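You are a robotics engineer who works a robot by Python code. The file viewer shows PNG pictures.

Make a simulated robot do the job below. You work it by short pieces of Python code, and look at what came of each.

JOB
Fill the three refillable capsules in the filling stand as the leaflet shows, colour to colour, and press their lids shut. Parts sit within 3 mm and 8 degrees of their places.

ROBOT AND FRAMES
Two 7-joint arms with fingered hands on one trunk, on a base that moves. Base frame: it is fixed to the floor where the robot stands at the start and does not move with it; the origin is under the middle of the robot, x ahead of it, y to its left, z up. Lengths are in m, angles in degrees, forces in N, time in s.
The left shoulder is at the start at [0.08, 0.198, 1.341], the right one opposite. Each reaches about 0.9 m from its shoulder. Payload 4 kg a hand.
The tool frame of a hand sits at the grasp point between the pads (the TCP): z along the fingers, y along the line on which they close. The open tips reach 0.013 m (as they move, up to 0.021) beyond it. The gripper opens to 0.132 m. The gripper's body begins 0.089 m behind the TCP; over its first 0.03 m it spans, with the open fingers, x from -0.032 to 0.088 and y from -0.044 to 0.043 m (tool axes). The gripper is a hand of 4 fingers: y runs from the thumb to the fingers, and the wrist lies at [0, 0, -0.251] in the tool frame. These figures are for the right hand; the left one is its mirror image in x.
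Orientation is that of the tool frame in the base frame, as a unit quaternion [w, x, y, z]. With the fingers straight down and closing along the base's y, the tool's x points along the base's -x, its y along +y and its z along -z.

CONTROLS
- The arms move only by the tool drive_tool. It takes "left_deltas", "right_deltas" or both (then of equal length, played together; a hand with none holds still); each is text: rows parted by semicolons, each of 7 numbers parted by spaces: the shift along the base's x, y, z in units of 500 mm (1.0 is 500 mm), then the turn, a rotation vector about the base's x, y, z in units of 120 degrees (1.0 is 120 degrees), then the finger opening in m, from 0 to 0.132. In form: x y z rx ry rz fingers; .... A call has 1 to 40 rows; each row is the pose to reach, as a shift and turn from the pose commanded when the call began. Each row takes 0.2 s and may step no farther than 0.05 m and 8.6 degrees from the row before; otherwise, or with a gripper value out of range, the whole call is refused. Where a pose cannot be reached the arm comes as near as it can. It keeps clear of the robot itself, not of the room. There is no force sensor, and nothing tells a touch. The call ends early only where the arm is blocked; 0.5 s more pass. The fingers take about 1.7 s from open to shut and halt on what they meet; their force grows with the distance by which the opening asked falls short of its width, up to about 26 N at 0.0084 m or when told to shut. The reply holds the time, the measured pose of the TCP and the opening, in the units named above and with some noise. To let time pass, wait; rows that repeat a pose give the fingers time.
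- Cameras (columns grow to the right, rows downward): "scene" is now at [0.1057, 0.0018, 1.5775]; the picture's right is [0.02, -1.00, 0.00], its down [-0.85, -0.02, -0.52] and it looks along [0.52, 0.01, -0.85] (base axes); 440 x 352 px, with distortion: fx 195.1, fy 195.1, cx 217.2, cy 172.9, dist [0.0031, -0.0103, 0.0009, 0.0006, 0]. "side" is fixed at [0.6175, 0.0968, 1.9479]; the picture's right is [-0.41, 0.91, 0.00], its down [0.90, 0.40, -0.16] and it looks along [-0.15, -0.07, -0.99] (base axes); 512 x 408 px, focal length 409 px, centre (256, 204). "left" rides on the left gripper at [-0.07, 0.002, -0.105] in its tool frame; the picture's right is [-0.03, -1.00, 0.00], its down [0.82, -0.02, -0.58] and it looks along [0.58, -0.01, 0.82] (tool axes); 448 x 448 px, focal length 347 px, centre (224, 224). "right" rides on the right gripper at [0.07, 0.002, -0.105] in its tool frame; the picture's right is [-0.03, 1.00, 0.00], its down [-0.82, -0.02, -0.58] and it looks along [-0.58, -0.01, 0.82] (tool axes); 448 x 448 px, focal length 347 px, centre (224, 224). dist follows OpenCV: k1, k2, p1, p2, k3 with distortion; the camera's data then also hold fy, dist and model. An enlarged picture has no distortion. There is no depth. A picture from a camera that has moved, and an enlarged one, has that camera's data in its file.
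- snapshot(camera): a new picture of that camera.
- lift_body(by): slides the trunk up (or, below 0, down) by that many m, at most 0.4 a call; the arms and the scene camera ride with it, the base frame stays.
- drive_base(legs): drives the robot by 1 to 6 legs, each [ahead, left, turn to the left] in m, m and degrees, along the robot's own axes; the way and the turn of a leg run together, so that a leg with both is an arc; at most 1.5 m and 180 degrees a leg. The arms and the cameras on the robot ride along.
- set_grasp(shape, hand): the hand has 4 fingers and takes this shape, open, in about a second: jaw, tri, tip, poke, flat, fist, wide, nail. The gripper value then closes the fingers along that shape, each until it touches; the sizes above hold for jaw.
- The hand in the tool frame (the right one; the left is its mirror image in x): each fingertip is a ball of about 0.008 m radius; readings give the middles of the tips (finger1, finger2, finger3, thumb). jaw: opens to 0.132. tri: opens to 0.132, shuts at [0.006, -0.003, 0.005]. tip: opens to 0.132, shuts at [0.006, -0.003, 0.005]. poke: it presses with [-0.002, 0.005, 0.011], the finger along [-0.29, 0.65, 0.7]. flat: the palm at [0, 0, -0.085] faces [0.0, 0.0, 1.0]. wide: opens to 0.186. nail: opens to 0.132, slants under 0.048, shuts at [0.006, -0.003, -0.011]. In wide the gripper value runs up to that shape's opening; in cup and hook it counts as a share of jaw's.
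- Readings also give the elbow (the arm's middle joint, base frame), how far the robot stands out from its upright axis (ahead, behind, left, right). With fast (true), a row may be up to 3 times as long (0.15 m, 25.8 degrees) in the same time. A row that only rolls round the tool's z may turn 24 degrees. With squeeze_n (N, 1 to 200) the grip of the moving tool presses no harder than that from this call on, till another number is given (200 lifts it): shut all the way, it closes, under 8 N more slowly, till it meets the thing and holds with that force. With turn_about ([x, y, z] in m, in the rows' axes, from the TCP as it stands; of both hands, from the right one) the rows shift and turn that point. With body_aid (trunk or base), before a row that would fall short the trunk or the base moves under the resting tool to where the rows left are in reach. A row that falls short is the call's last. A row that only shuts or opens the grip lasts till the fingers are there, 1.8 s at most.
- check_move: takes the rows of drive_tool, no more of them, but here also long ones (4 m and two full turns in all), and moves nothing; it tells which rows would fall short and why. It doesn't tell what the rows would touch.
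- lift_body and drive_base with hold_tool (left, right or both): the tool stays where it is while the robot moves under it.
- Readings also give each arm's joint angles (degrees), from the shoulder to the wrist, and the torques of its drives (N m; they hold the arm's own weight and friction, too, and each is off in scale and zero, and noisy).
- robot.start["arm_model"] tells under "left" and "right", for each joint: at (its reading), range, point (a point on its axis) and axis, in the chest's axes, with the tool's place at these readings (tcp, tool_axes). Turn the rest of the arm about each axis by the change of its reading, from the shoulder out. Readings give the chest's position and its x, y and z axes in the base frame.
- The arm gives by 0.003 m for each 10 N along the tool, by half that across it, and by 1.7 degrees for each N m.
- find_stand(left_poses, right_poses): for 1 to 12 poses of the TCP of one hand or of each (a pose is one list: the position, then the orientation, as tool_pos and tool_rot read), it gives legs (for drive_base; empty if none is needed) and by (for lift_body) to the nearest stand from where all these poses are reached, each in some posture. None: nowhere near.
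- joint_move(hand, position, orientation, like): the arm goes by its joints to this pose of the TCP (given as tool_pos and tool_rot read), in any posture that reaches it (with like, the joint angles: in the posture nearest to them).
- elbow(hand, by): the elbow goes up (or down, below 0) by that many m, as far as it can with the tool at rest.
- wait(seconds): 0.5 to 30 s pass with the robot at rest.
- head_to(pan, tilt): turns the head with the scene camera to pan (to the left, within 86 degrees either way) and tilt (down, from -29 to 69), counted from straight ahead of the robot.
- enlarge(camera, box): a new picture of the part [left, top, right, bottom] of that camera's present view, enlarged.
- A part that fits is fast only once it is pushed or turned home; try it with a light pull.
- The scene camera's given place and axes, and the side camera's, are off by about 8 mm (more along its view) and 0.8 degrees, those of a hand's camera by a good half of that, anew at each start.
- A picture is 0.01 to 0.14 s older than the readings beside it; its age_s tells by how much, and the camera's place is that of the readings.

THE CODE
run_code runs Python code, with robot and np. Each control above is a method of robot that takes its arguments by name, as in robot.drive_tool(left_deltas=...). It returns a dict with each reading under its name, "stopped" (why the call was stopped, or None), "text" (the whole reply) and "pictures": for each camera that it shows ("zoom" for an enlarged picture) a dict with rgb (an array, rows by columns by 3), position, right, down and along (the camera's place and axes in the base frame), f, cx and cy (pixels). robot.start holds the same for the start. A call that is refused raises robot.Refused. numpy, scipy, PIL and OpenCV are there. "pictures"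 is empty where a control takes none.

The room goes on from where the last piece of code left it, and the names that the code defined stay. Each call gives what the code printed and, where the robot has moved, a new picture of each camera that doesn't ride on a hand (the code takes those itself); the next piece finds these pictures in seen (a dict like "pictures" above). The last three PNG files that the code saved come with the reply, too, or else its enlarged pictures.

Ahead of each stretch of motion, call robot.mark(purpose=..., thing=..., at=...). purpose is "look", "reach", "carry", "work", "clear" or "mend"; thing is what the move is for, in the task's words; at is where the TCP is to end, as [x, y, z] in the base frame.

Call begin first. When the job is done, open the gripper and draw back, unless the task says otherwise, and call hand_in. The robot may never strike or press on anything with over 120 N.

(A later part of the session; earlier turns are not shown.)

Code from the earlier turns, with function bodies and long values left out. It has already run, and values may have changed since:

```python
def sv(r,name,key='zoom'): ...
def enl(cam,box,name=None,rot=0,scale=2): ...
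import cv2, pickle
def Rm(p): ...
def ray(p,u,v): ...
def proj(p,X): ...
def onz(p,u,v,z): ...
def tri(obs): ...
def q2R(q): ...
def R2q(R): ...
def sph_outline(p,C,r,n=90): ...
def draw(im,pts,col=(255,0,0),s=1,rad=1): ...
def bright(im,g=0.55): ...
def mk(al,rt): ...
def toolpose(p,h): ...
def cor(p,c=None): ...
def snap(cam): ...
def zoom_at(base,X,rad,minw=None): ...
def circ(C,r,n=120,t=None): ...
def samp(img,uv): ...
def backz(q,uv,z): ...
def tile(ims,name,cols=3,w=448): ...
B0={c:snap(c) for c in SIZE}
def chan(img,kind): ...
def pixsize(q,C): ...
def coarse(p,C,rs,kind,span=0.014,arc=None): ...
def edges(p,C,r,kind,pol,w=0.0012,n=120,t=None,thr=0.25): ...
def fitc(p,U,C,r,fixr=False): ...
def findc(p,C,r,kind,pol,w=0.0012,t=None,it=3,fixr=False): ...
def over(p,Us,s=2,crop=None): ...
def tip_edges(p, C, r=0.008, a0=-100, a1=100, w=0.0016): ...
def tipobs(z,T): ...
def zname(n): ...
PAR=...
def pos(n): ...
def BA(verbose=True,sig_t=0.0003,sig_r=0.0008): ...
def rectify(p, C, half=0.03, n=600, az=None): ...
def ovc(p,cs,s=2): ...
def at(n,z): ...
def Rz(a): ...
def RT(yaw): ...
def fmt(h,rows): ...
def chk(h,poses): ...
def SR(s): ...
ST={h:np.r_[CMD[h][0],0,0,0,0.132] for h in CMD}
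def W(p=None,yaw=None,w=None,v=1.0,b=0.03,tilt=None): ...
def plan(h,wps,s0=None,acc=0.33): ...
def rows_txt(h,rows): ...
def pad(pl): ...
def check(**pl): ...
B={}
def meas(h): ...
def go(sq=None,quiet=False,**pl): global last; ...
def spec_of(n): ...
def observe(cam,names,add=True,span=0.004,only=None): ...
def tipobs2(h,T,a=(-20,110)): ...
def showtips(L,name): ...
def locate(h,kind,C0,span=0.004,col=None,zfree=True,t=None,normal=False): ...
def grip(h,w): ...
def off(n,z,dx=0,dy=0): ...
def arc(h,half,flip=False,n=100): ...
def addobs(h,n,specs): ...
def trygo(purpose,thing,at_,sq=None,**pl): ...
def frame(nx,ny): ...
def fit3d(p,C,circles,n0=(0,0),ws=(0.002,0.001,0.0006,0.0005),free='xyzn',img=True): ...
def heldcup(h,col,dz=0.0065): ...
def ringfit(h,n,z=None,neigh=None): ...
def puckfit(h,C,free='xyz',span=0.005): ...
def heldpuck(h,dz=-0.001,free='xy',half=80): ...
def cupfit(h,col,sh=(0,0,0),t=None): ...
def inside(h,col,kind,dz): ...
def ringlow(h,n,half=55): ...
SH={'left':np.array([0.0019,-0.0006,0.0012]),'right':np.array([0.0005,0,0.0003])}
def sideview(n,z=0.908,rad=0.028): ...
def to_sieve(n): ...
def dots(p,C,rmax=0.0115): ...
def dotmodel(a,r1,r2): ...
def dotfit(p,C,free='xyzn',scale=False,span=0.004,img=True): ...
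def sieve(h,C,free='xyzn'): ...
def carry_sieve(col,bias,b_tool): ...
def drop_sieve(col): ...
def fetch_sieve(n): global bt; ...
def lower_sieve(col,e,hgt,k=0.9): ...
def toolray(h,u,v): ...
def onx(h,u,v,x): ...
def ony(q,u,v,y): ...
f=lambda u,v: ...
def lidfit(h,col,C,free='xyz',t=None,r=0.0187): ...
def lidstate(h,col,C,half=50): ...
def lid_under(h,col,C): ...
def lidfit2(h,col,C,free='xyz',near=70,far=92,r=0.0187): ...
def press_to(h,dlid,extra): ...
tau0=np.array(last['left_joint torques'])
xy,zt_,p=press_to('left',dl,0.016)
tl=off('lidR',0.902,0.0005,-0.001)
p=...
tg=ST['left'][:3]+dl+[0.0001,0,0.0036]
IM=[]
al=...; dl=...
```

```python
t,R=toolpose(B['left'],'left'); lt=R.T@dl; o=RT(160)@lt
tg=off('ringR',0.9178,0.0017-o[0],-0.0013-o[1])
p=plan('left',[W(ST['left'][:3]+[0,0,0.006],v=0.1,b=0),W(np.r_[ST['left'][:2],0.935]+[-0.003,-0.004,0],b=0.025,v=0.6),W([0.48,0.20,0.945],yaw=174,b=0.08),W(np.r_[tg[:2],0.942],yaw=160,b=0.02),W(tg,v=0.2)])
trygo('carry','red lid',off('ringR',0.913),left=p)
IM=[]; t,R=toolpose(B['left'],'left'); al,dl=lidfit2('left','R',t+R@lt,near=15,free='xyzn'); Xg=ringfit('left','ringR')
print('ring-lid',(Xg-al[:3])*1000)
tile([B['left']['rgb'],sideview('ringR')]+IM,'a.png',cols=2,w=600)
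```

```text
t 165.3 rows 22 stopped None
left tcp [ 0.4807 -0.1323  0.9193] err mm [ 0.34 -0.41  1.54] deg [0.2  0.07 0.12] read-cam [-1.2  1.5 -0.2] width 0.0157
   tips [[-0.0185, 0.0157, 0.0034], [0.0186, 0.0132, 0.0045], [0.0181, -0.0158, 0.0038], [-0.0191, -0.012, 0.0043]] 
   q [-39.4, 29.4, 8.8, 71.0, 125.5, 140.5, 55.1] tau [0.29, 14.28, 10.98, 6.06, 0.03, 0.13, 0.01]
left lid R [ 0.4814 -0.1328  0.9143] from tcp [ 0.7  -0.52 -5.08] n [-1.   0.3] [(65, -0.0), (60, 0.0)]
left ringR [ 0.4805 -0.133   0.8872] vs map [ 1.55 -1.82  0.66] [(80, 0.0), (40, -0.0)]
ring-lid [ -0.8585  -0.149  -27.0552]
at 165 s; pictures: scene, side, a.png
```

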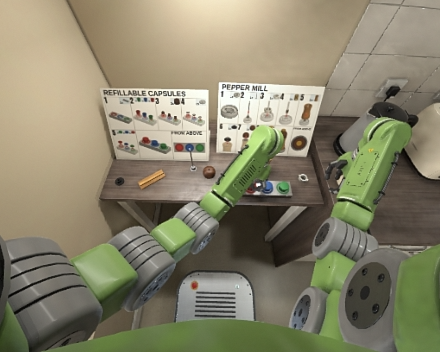

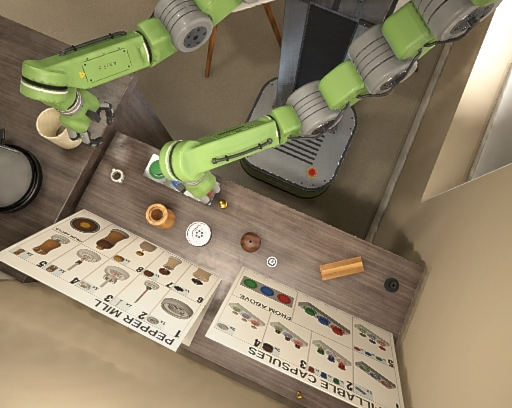

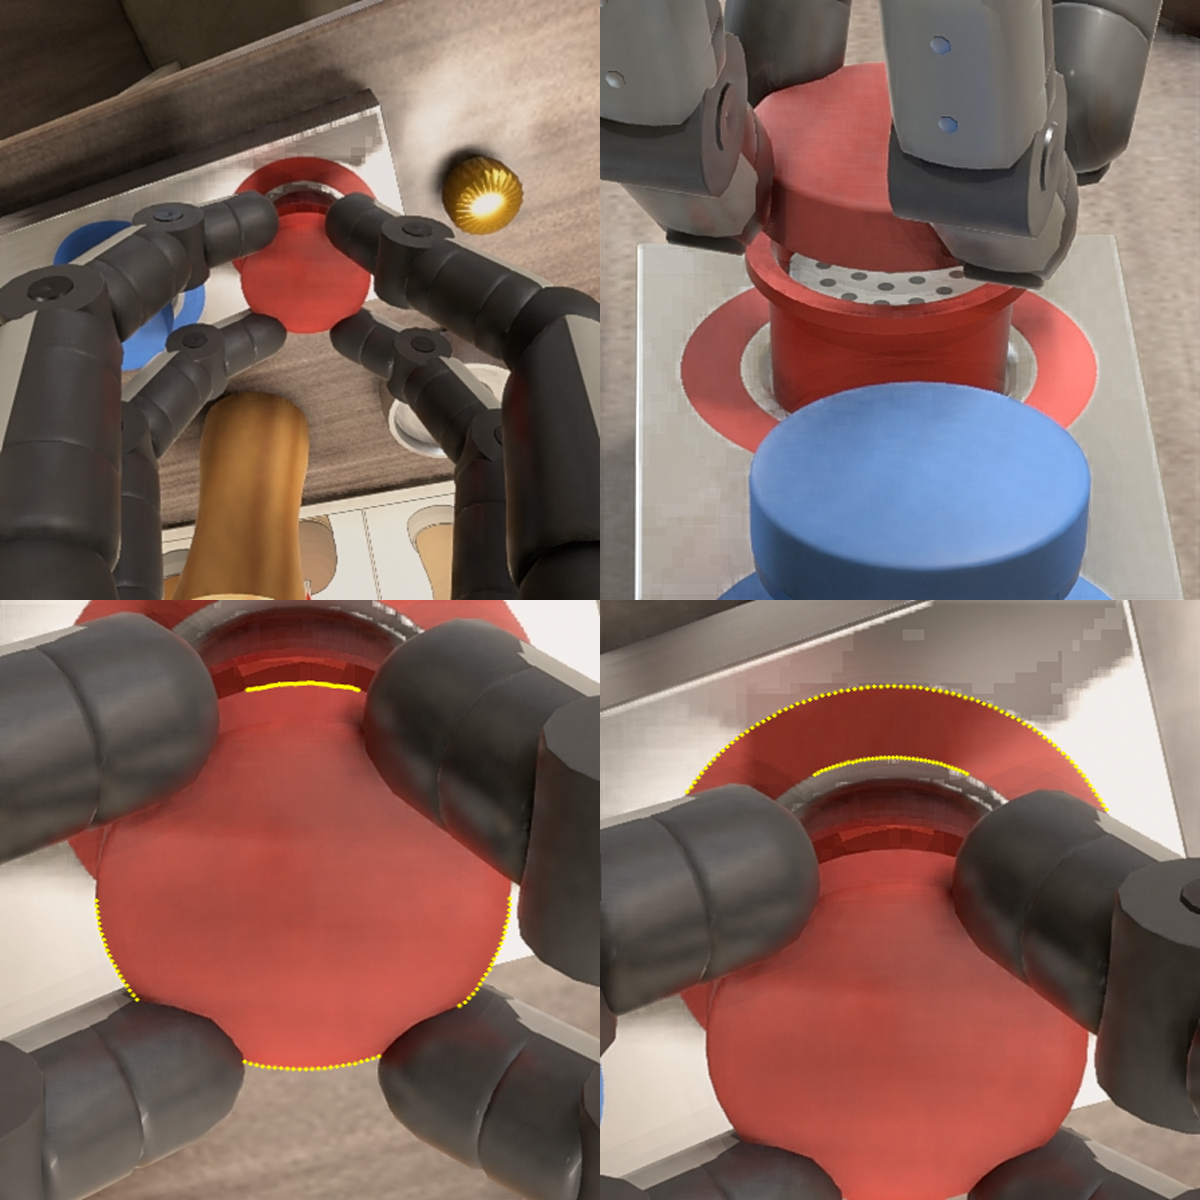

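```python
tg=ST['left'][:3]+[-0.0008,-0.0001,-0.0068]
trygo('carry','red lid',tg,left=plan('left',[W(tg+[0,0,0.0045],v=0.06,b=0.001),W(tg,v=0.06)]))
IM=[]; t,R=toolpose(B['left'],'left'); al,dl=lidfit2('left','R',t+R@lt,near=15,free='xyzn'); Xg=ringlow('left','ringR',half=40)
print('lid-ring',(al[:3]-Xg)*1000); ims=[sideview('ringR')]
if (al[2]-Xg[2])<0.0232 and np.hypot(*(al[:2]-Xg[:2]))<0.0015:
    robot.mark(purpose='clear',thing='red lid',at=tg.tolist())
    s1=ST['left'].copy(); s1[6]=0.034; go(left=s1[None])
    al,dl=lidfit2('left','R',al[:3],near=50,free='xyzn'); Xg=ringfit('left','ringR'); print('lid-ring',(al[:3]-Xg)*1000); ims+=[sideview('ringR')]
tile(ims+IM,'a.png',cols=3,w=600)
```

```text
t 166.2 rows 3 stopped None
left tcp [ 0.4796 -0.1312  0.9151] err mm [0.07 0.75 4.1 ] deg [0.2  0.11 0.08] read-cam [-1.4  0.7 -1. ] width 0.0161
   tips [[-0.0185, 0.0157, 0.0034], [0.0182, 0.0127, 0.0035], [0.0181, -0.0158, 0.0038], [-0.0191, -0.012, 0.0043]] 
   q [-39.5, 29.3, 8.1, 71.1, 126.5, 139.2, 56.2] tau [0.84, 12.28, 9.46, 5.05, -0.02, 0.01, -0.01]
left lid R [ 0.4803 -0.1316  0.9102] from tcp [ 0.68 -0.4  -4.87] n [-1.1  1.3] [(64, -0.0), (60, -0.0)]
left ringR [ 0.481  -0.1314  0.8872] vs map [ 2.02 -0.23  0.69] [(100, -0.0)]
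lid-ring [-0.7051 -0.2651 23.0106]
t 167.7 rows 1 stopped None
left tcp [ 0.48   -0.1302  0.9123] err mm [0.42 1.8  1.34] deg [0.29 0.13 0.07] read-cam [-1.7  0.1 -0.5] width 0.035
   tips [[-0.018, 0.0262, 0.0055], [0.0179, 0.0254, 0.0064], [0.0176, -0.0246, 0.005], [-0.0191, -0.0251, 0.005]] 
   q [-39.5, 29.3, 8.0, 71.1, 126.6, 139.0, 56.3] tau [-0.18, 15.13, 10.53, 5.34, 0.13, 0.03, 0.01]
left lid R [ 0.4813 -0.131   0.9083] from tcp [ 1.37 -0.83 -4.  ] n [-1.8 -0.3] [(96, 0.0), (42, -0.0)]
left ringR [ 0.4813 -0.1312  0.8864] vs map [ 2.36 -0.03 -0.16] [(75, 0.01), (40, 0.0)]
lid-ring [-0.0007  0.1551 21.9583]
at 168 s; pictures: scene, side, a.png
```

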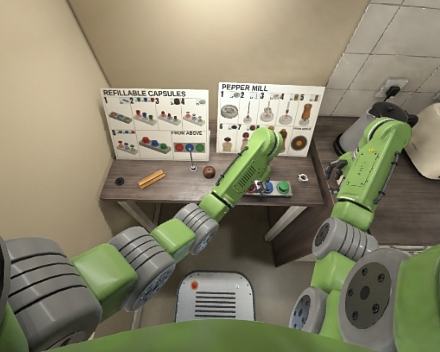

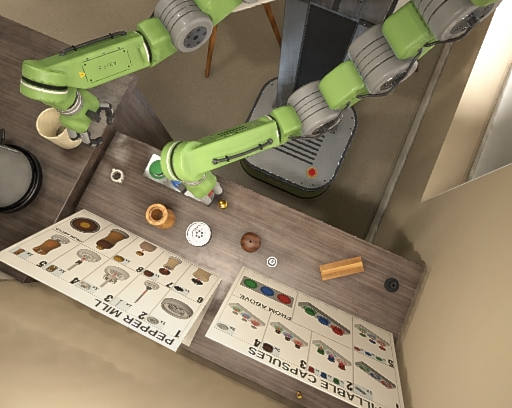

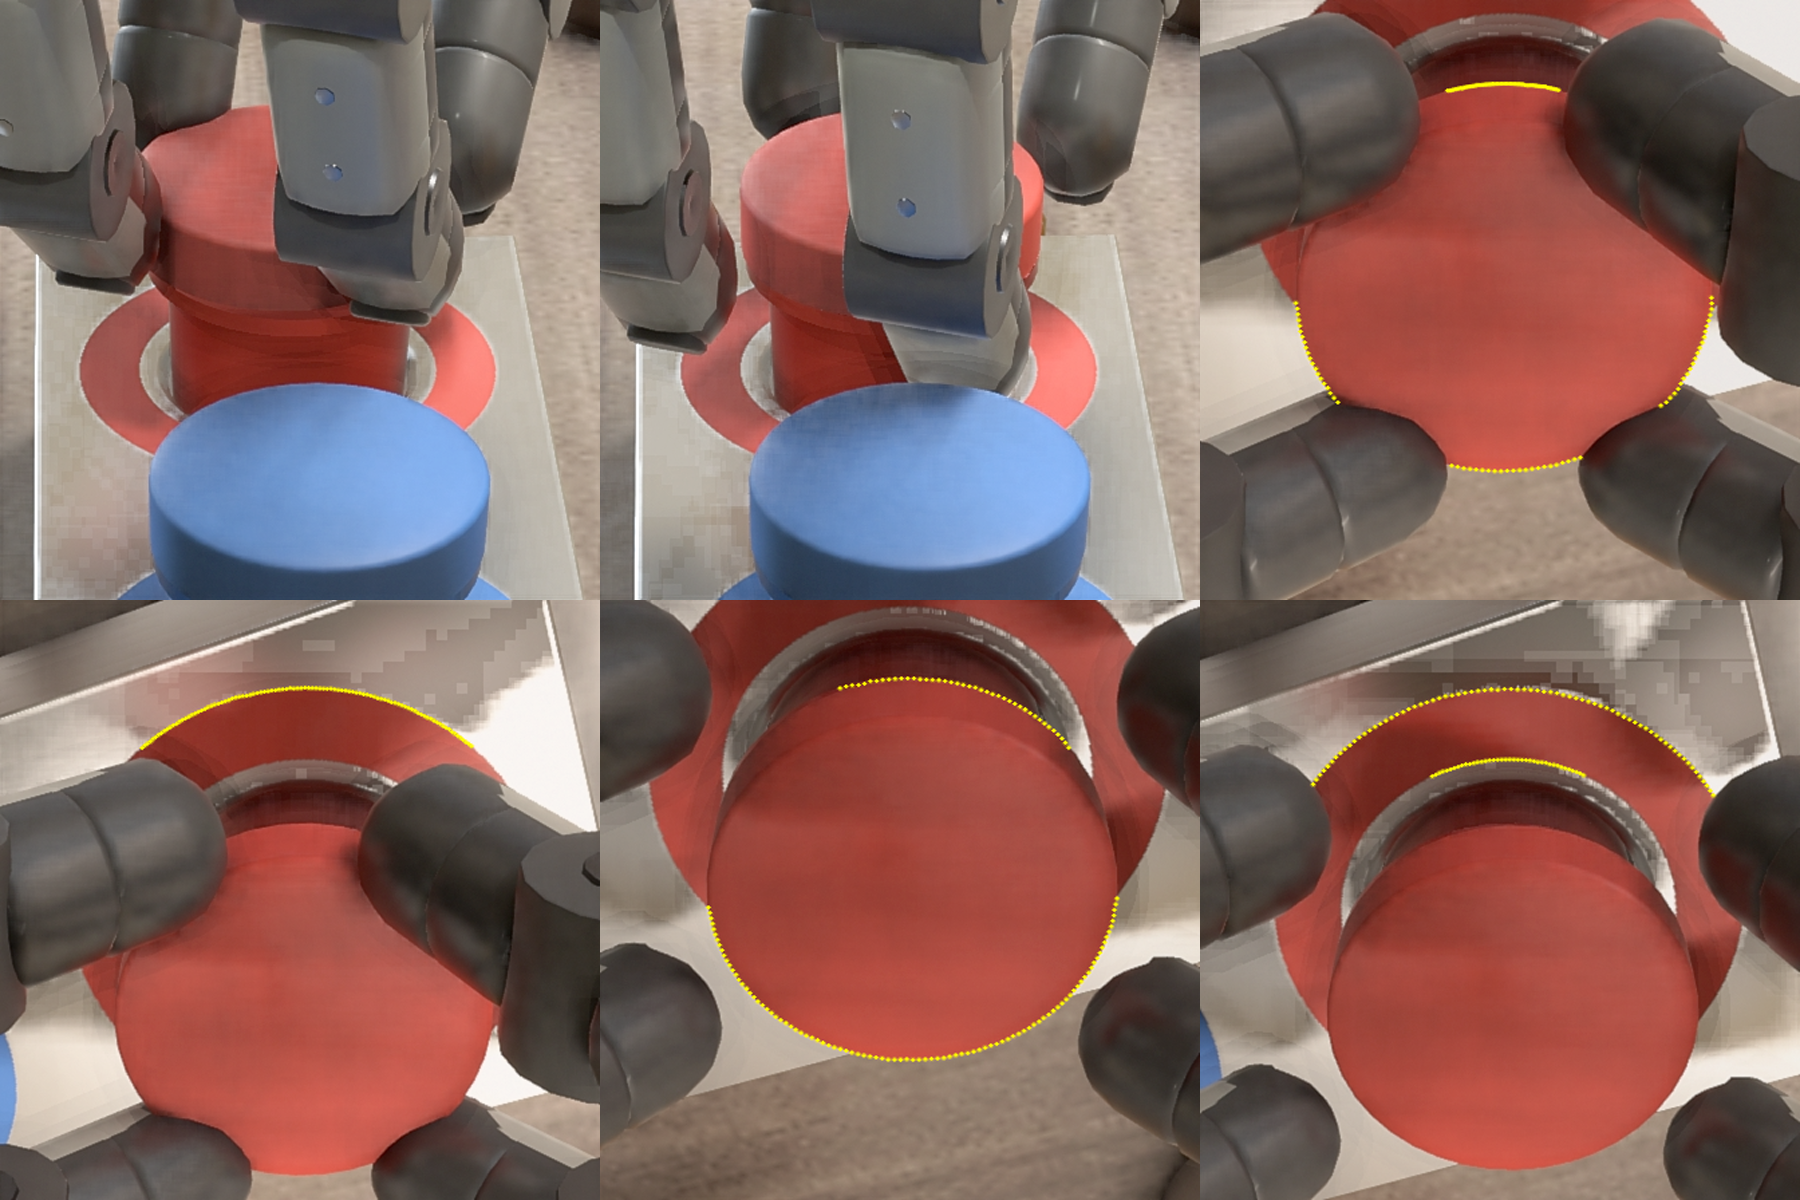

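```python
tau0=np.array([0,14.6,11.1,6.1,0,0,0])
xy,zt_,p=press_to('left',dl,0.020)
fr=np.clip((zt_-p[:,2])/0.020,0,1)*(np.arange(len(p))>2); p[:,0]-=0.0012*fr; p[:,1]+=0.001*fr
trygo('work','red lid',np.r_[xy,zt_-0.003],sq=200,left=p)
print('dtau',tau0-np.array(last['left_joint torques']),'force',(tau0[1]-last['left_joint torques'][1])/np.hypot(0.479-0.08,0.131+0.198))
tile([B['left']['rgb'],sideview('ringR')],'a.png',cols=2,w=700)
```

```text
t 170.6 rows 12 stopped None
left tcp [ 0.5    -0.1353  0.9234] err mm [ 3.36  2.69 22.41] deg [ 0.53 -0.18 -0.05] read-cam [ 0.1  1.  -0.9] width 0.0
   tips [[-0.0178, 0.0039, 0.0027], [0.0181, 0.0043, 0.005], [0.0177, -0.0048, 0.005], [-0.0186, -0.0056, 0.0031]] 
   q [-38.7, 35.5, 5.8, 64.9, 128.7, 135.4, 57.7] tau [-6.42, 0.38, -1.6, -3.59, 3.11, 0.99, 0.2]
dtau [ 6.42 14.22 12.7   9.69 -3.11 -0.99 -0.2 ] force 27.496966889650036
at 171 s; pictures: scene, side, a.png
```

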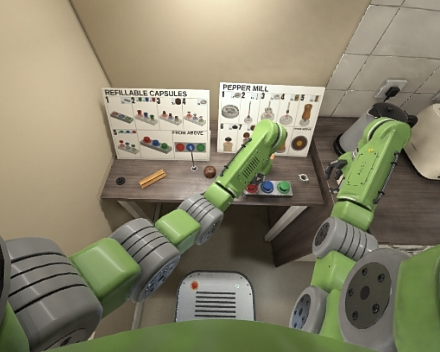

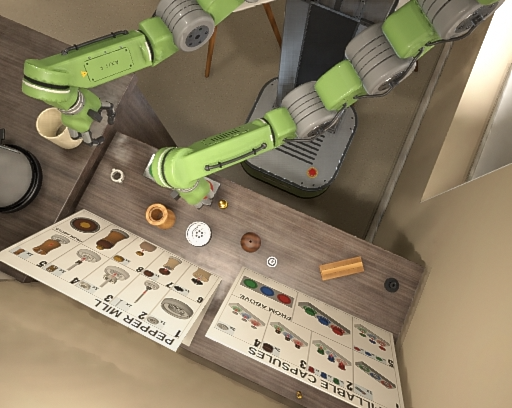

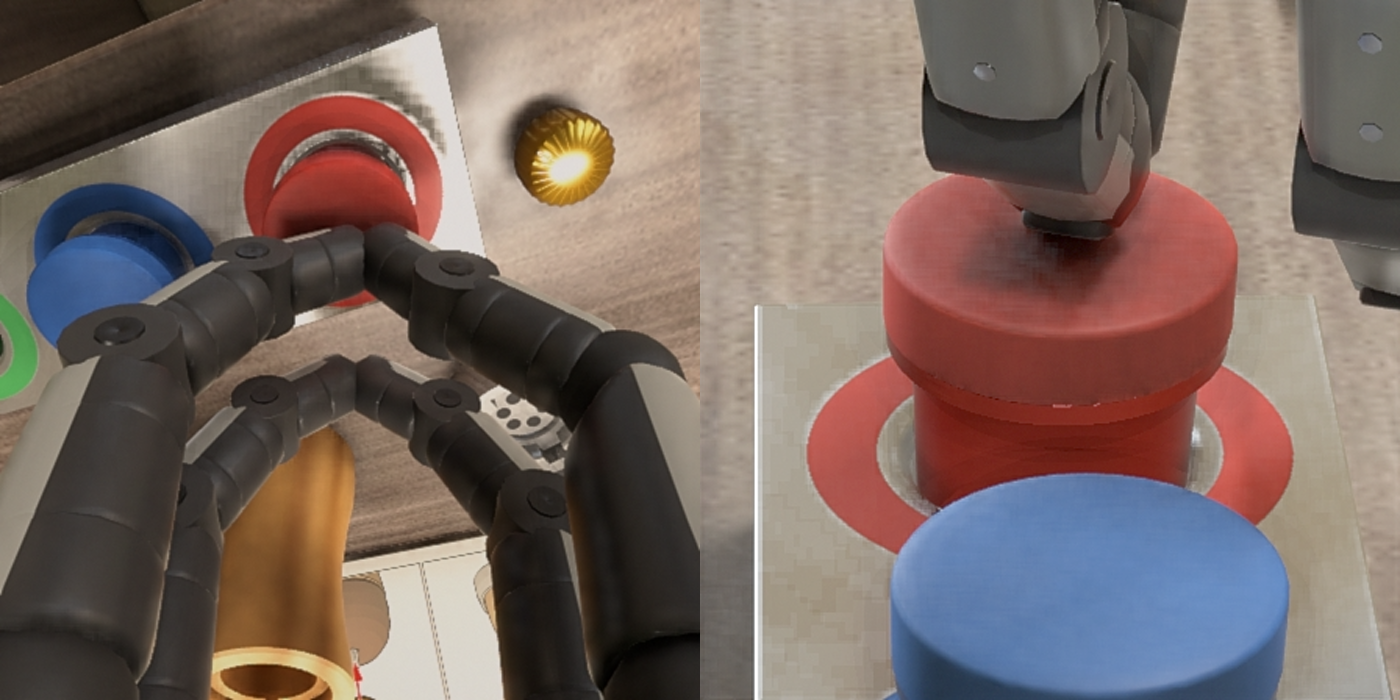

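```python
tg=np.r_[ST['left'][:2]+[0.0,0.0],0.955]
p=plan('left',[W(np.r_[ST['left'][:2]+[0.001,0.001],0.93],v=0.25,b=0.004),W(tg,w=0.05,v=0.8)])
trygo('clear','red lid',tg,left=p)
print(last['robot x, y, heading'],last['chest position'])
IM=[]; a,d=lidfit2('left','R',at('ringR',0.9085)+SH['left'],near=50,free='xyzn')
B['right']=snap('right')
ims=[sideview('ringR',0.902,0.024),sideview('ringB',0.902,0.024),sideview('ringG',0.902,0.024)]
tile(ims+[B['left']['rgb']]+IM,'a.png',cols=3,w=600)
```

```text
t 172.7 rows 8 stopped None
left tcp [ 0.4971 -0.1379  0.9567] err mm [0.42 0.1  1.69] deg [0.11 0.14 0.11] read-cam [-1.7  2.  -1.2] width 0.046
   tips [[-0.0174, 0.0311, 0.0049], [0.0179, 0.0309, 0.0049], [0.0184, -0.0313, 0.0052], [-0.0181, -0.0321, 0.0051]] 
   q [-38.8, 32.4, 12.5, 67.5, 120.2, 147.4, 49.1] tau [0.13, 15.73, 10.9, 5.96, 0.04, 0.1, -0.04]
[0.0006, -0.0001, 0.2] [0.0021, -0.0028, 1.3606]
left lid R [ 0.4816 -0.1339  0.9093] from tcp [-15.43   4.01 -47.35] n [-0.3  0.1] [(81, -0.0), (55, 0.0)]
at 173 s; pictures: scene, side, a.png
```

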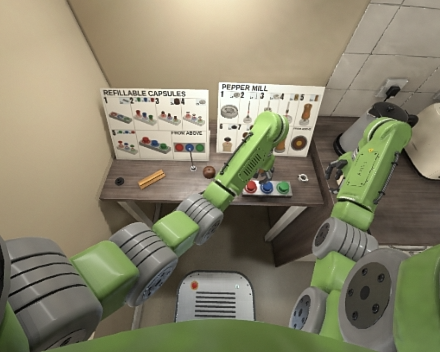

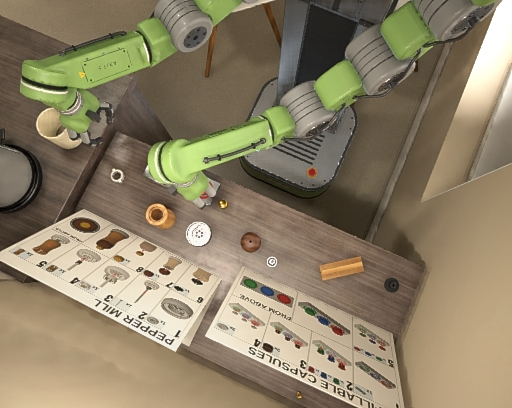

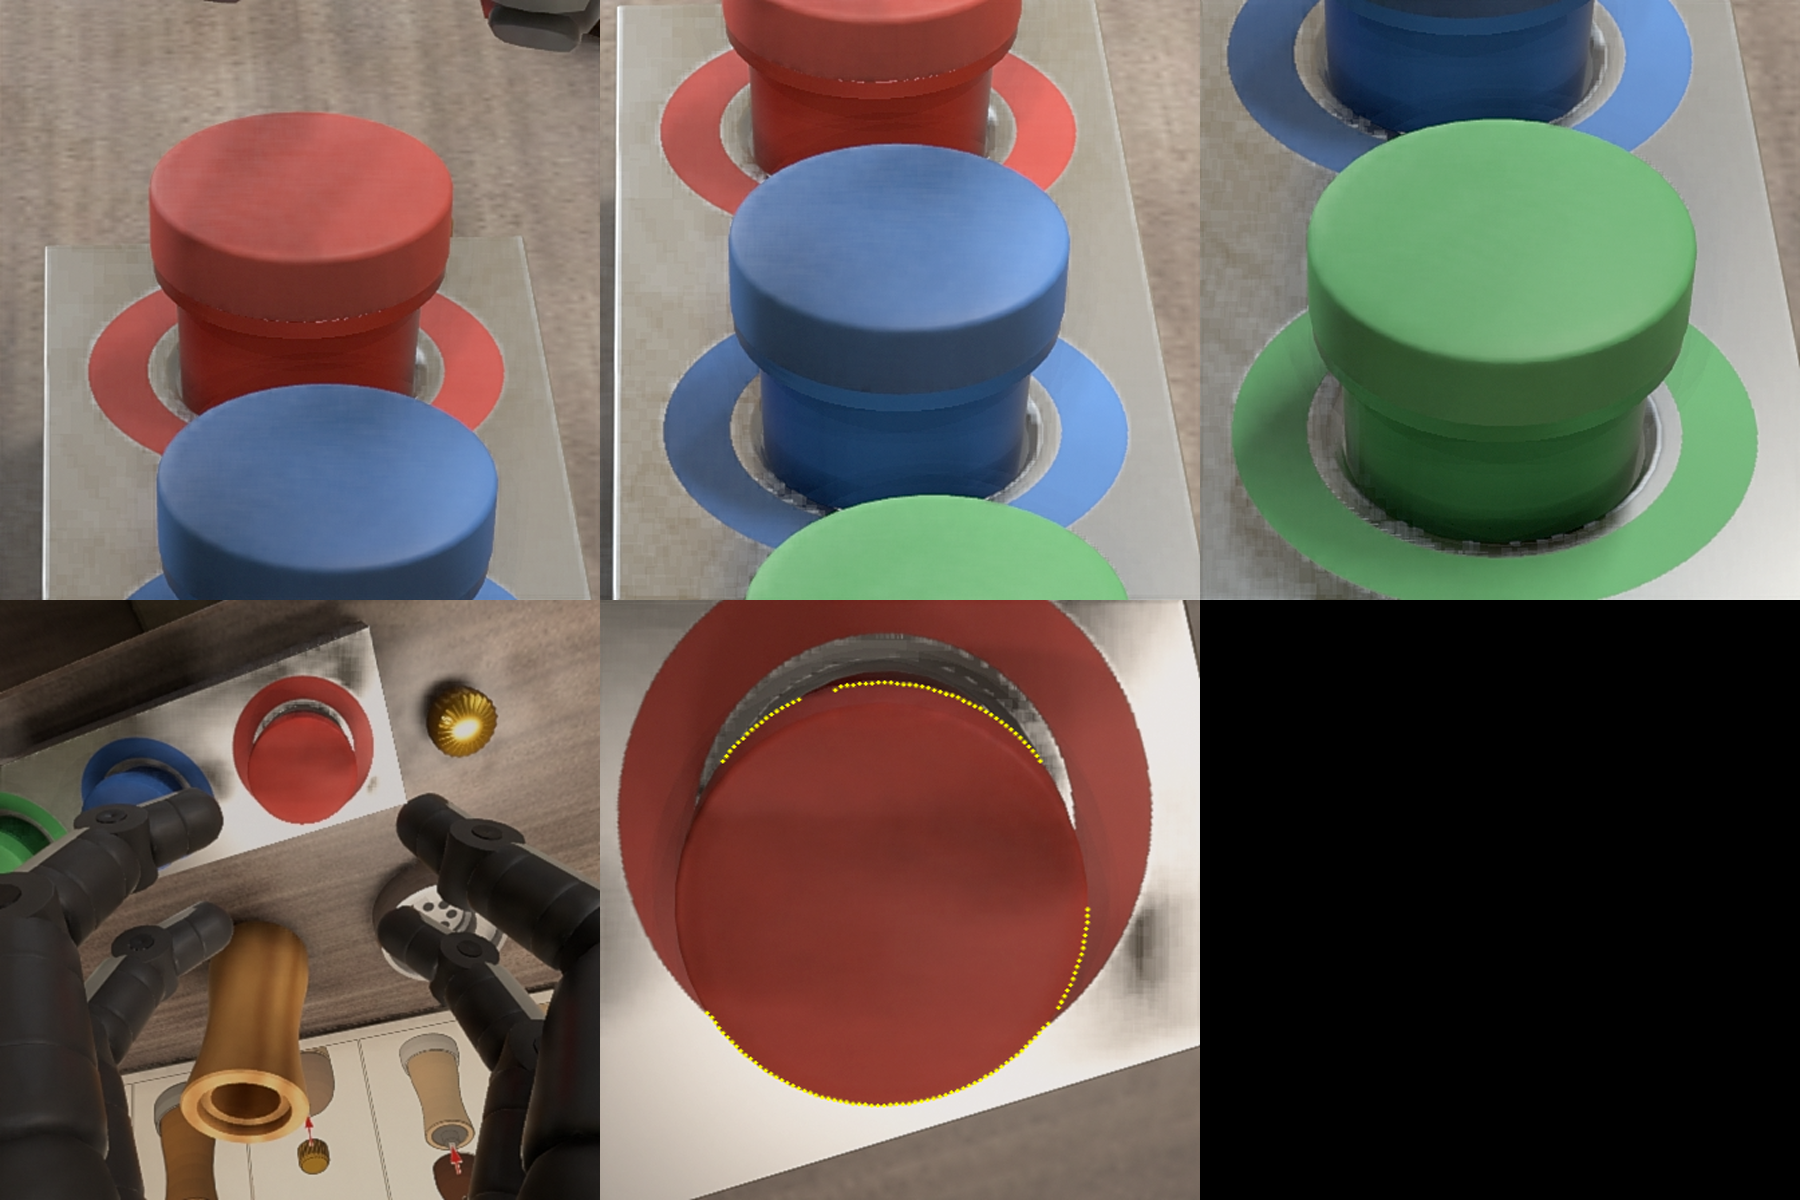

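```python
IM=[]; h='right'
rg={}
for c in 'GBR':
    C0=pos('ring'+c); p=zoom_at(B[h],C0,0.032); t_=arc(h,180,n=160); d_=np.abs((t_-t_.mean()+np.pi)%(2*np.pi)-np.pi); t_=t_[(d_>np.radians(55 if c!='G' else 0))&(d_<np.radians(115))]
    g,i2=fit3d(p,C0,[(PAR['ringO'],0,c,1,t_),(PAR['ringI'],0,c,-1,t_)],ws=(0.004,0.002,0.001,0.0005),free='xyz',img=False); rg[c]=g[:3]; print(c,'ring vs map',np.round((g[:3]-C0)*1000,2),i2)
sh=np.mean([rg[c]-pos('ring'+c) for c in 'GB'],0)
ims=[]
for c in 'GBR':
    C=at('ring'+c,0.9081)+sh; p=zoom_at(B[h],C,0.024)
    a,info=fit3d(p,C,[(0.0187,0,c.lower(),0,None)],free='xyzn',ws=(0.0015,0.001,0.0007,0.0005),img=False)
    a2,info2=fit3d(p,a[:3],[(0.0187,0,c.lower(),0,None)],free='xyz',ws=(0.001,0.0007,0.0005),img=False)
    print(c,'lid from ring',np.round((a[:3]-pos('ring'+c)-sh)*1000,2),np.round(np.degrees(a[3:]),1),info,np.round((a2[:3]-pos('ring'+c)-sh)*1000,2))
    # unroll the side facing the camera
    q=cor(p); t_=arc(h,80,n=500); zz=np.linspace(0.003,-0.013,320)
    P=a2[:3]+np.stack([0.0186*np.cos(t_),0.0186*np.sin(t_),0*t_],-1)[None]+zz[:,None,None]*np.array([0,0,1.])
    im=bright(np.clip(samp(p['rgb'].astype(float),proj(q,P)),0,255),0.6).copy()
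    for k in range(-13,4): j=int((0.003-k/1000)/0.016*319); cv2.line(im,(0,j),(8 if k%5 else 20,j),(255,255,0),1)
    ims.append(im)
tile(ims,'a.png',cols=3,w=660)
```

```text
G ring vs map [ 0.35 -0.7  -0.1 ] [(102, 0.01), (100, -0.04)]
B ring vs map [ 0.29 -0.77 -0.16] [(54, 0.05), (54, -0.05)]
R ring vs map [ 0.26 -0.78 -0.24] [(54, 0.04), (52, -0.04)]
G lid from ring [ 0.21  4.31 20.  ] [ 0.1 -0.3] [(94, 0.01)] [ 0.15  3.35 20.71]
B lid from ring [ 0.11  3.24 21.32] [ 0.4 -0.1] [(86, -0.01)] [ 0.04  3.93 20.98]
R lid from ring [ 0.3   2.66 21.31] [ 0.2 -0.7] [(87, -0.01)] [ 0.14 -0.98 23.04]
at 173 s; pictures: a.png
```

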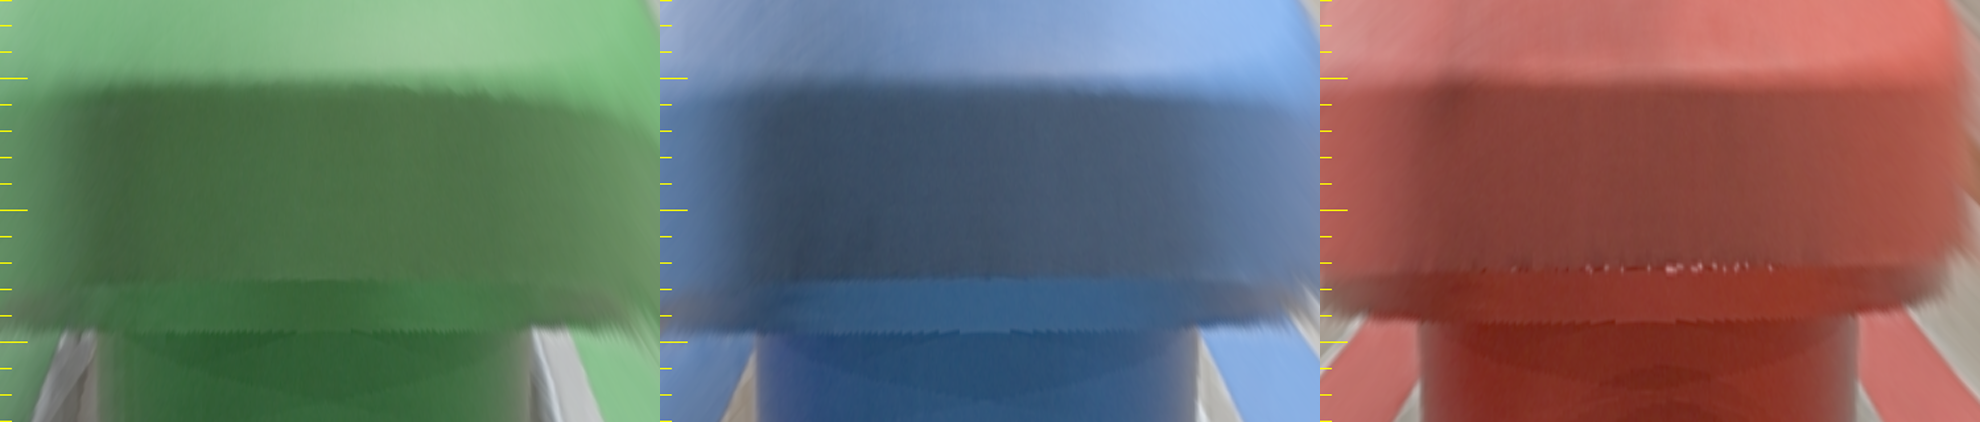

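```python
pl_=plan('left',[W([0.40,0.10,1.0],w=0.132,yaw=180)])
pr_=plan('right',[W([0.43,-0.39,1.02],w=0.132)])
trygo('clear','filled capsules',[0.40,0.10,1.0],left=pl_,right=pr_)
B['side']=snap('side'); B['scene']=snap('scene')
for c in 'RBG':
    C0=pos('ring'+c); p=zoom_at(B['side'],C0,0.034)
    g,i2=fit3d(p,C0,[(PAR['ringO'],0,c,1,None)],free='xy',img=False); C=at('ring'+c,0.9081)
    a,info=fit3d(p,C,[(0.0187,0,c.lower(),0,None)],free='xy',ws=(0.0015,0.001,0.0007),img=False)
    print(c,'ring moved mm',np.round((g[:3]-C0)[:2]*1000,2),'lid off ring mm',np.round((a[:2]-g[:2])*1000,2),info)
tile([B0['side']['rgb'],B['side']['rgb']],'a.png',cols=2,w=960)
tile([zoom_at(B['side'],pos('ringB'),0.1)['rgb'],zoom_at(B['scene'],pos('ringB'),0.11)['rgb']],'b.png',cols=2,w=880)
```

```text
t 175.8 rows 10 stopped None
left tcp [0.3994 0.1021 1.0019] err mm [-0.58  2.1   1.88] deg [ 0.11  0.1  -0.2 ] read-cam [-0.5  0.4  1.6] width 0.1318
   tips [[-0.0182, 0.0739, 0.0049], [0.0177, 0.0742, 0.0052], [0.0175, -0.0745, 0.0045], [-0.0176, -0.074, 0.0069]] 
   q [-16.7, -37.6, 84.8, 71.3, 104.7, 165.0, 31.2] tau [0.13, 5.93, 11.13, 5.93, 0.05, 0.04, 0.01]
right tcp [ 0.4299 -0.3896  1.0196] err mm [-0.09  0.37 -0.42] deg [-0.01  0.24 -0.16] read-cam [-0.4 -1.4  2.8] width 0.1312
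   tips [[0.0184, 0.0753, 0.0054], [-0.0176, 0.073, 0.0049], [-0.0179, -0.0737, 0.0043], [0.0178, -0.0738, 0.005]] 
   q [28.9, -22.3, 91.5, 45.5, 115.4, 153.2, -93.3] tau [0.92, 10.35, 11.6, 5.97, -0.03, -0.05, 0.13]
R ring moved mm [0.01 0.02] lid off ring mm [-0.2  -0.54] [(97, -0.09)]
B ring moved mm [-0.02 -0.01] lid off ring mm [-0.48  0.19] [(86, -0.13)]
G ring moved mm [-0.02 -0.07] lid off ring mm [-0.43 -0.16] [(88, -0.14)]
at 176 s; pictures: scene, side, a.png, b.png
```

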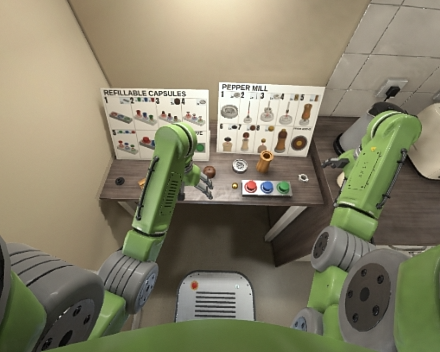

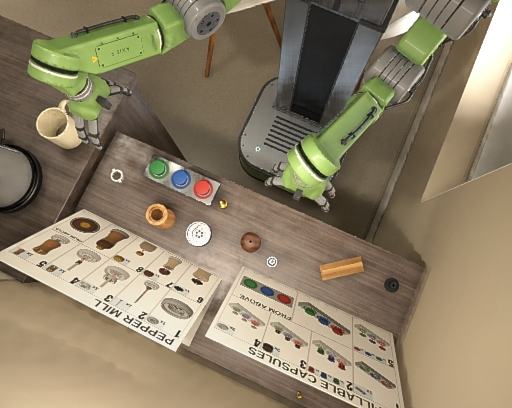

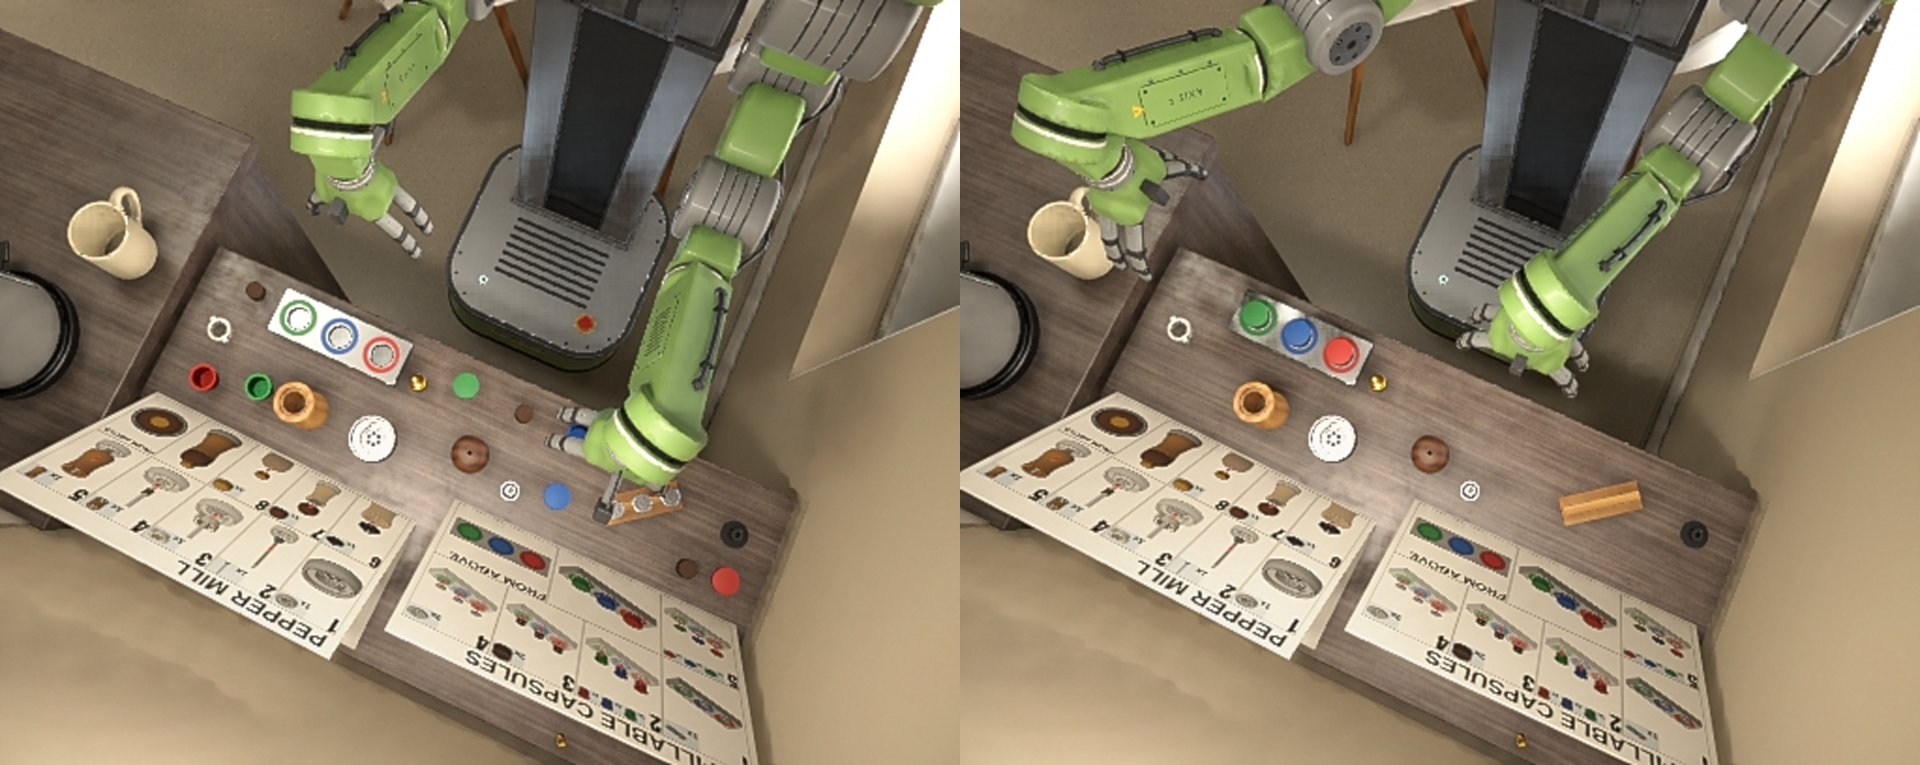

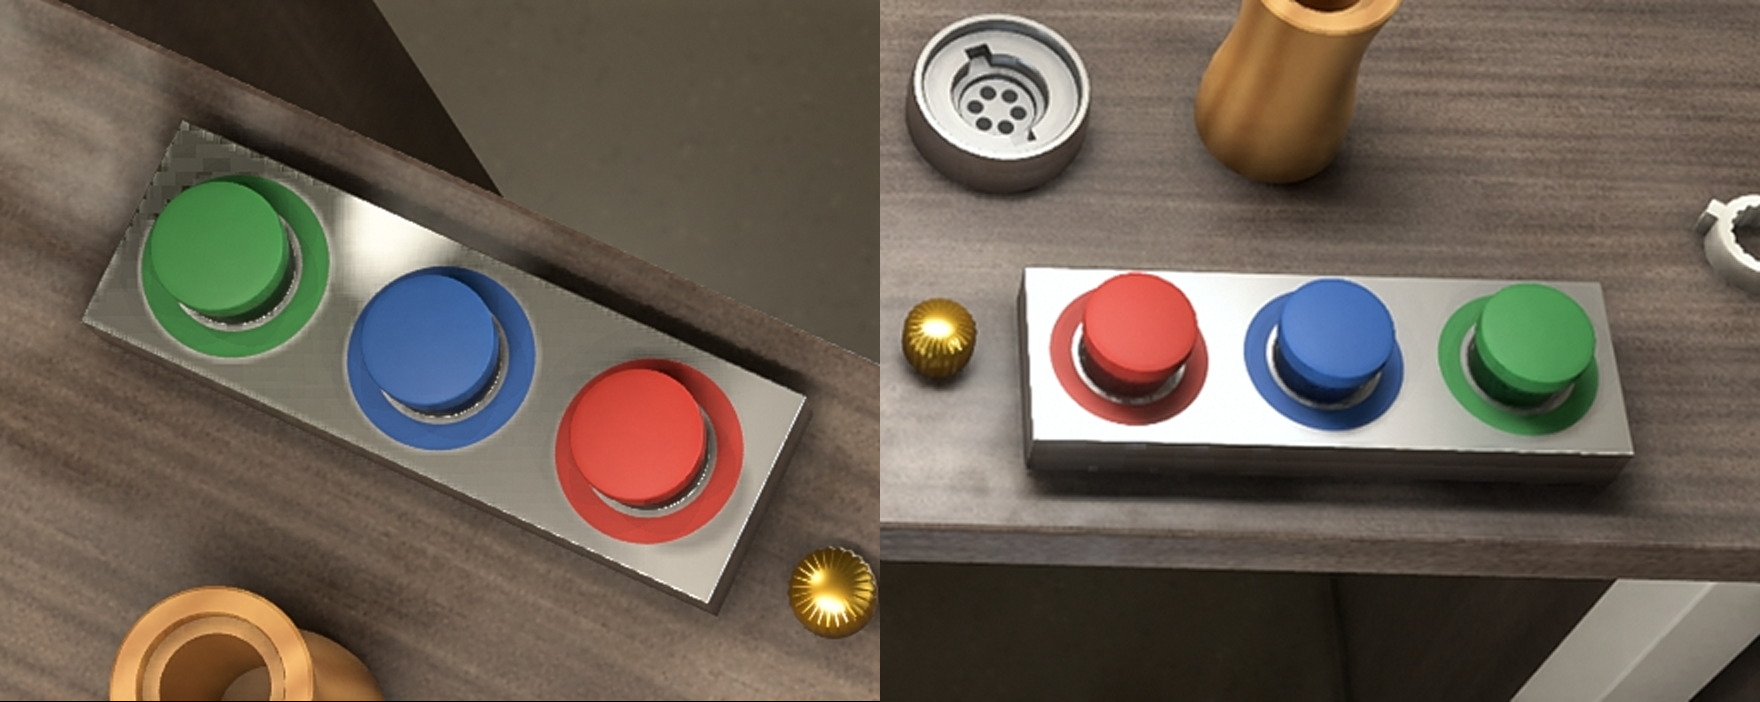

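Request:
hand_in()

```text
Handed in.
```

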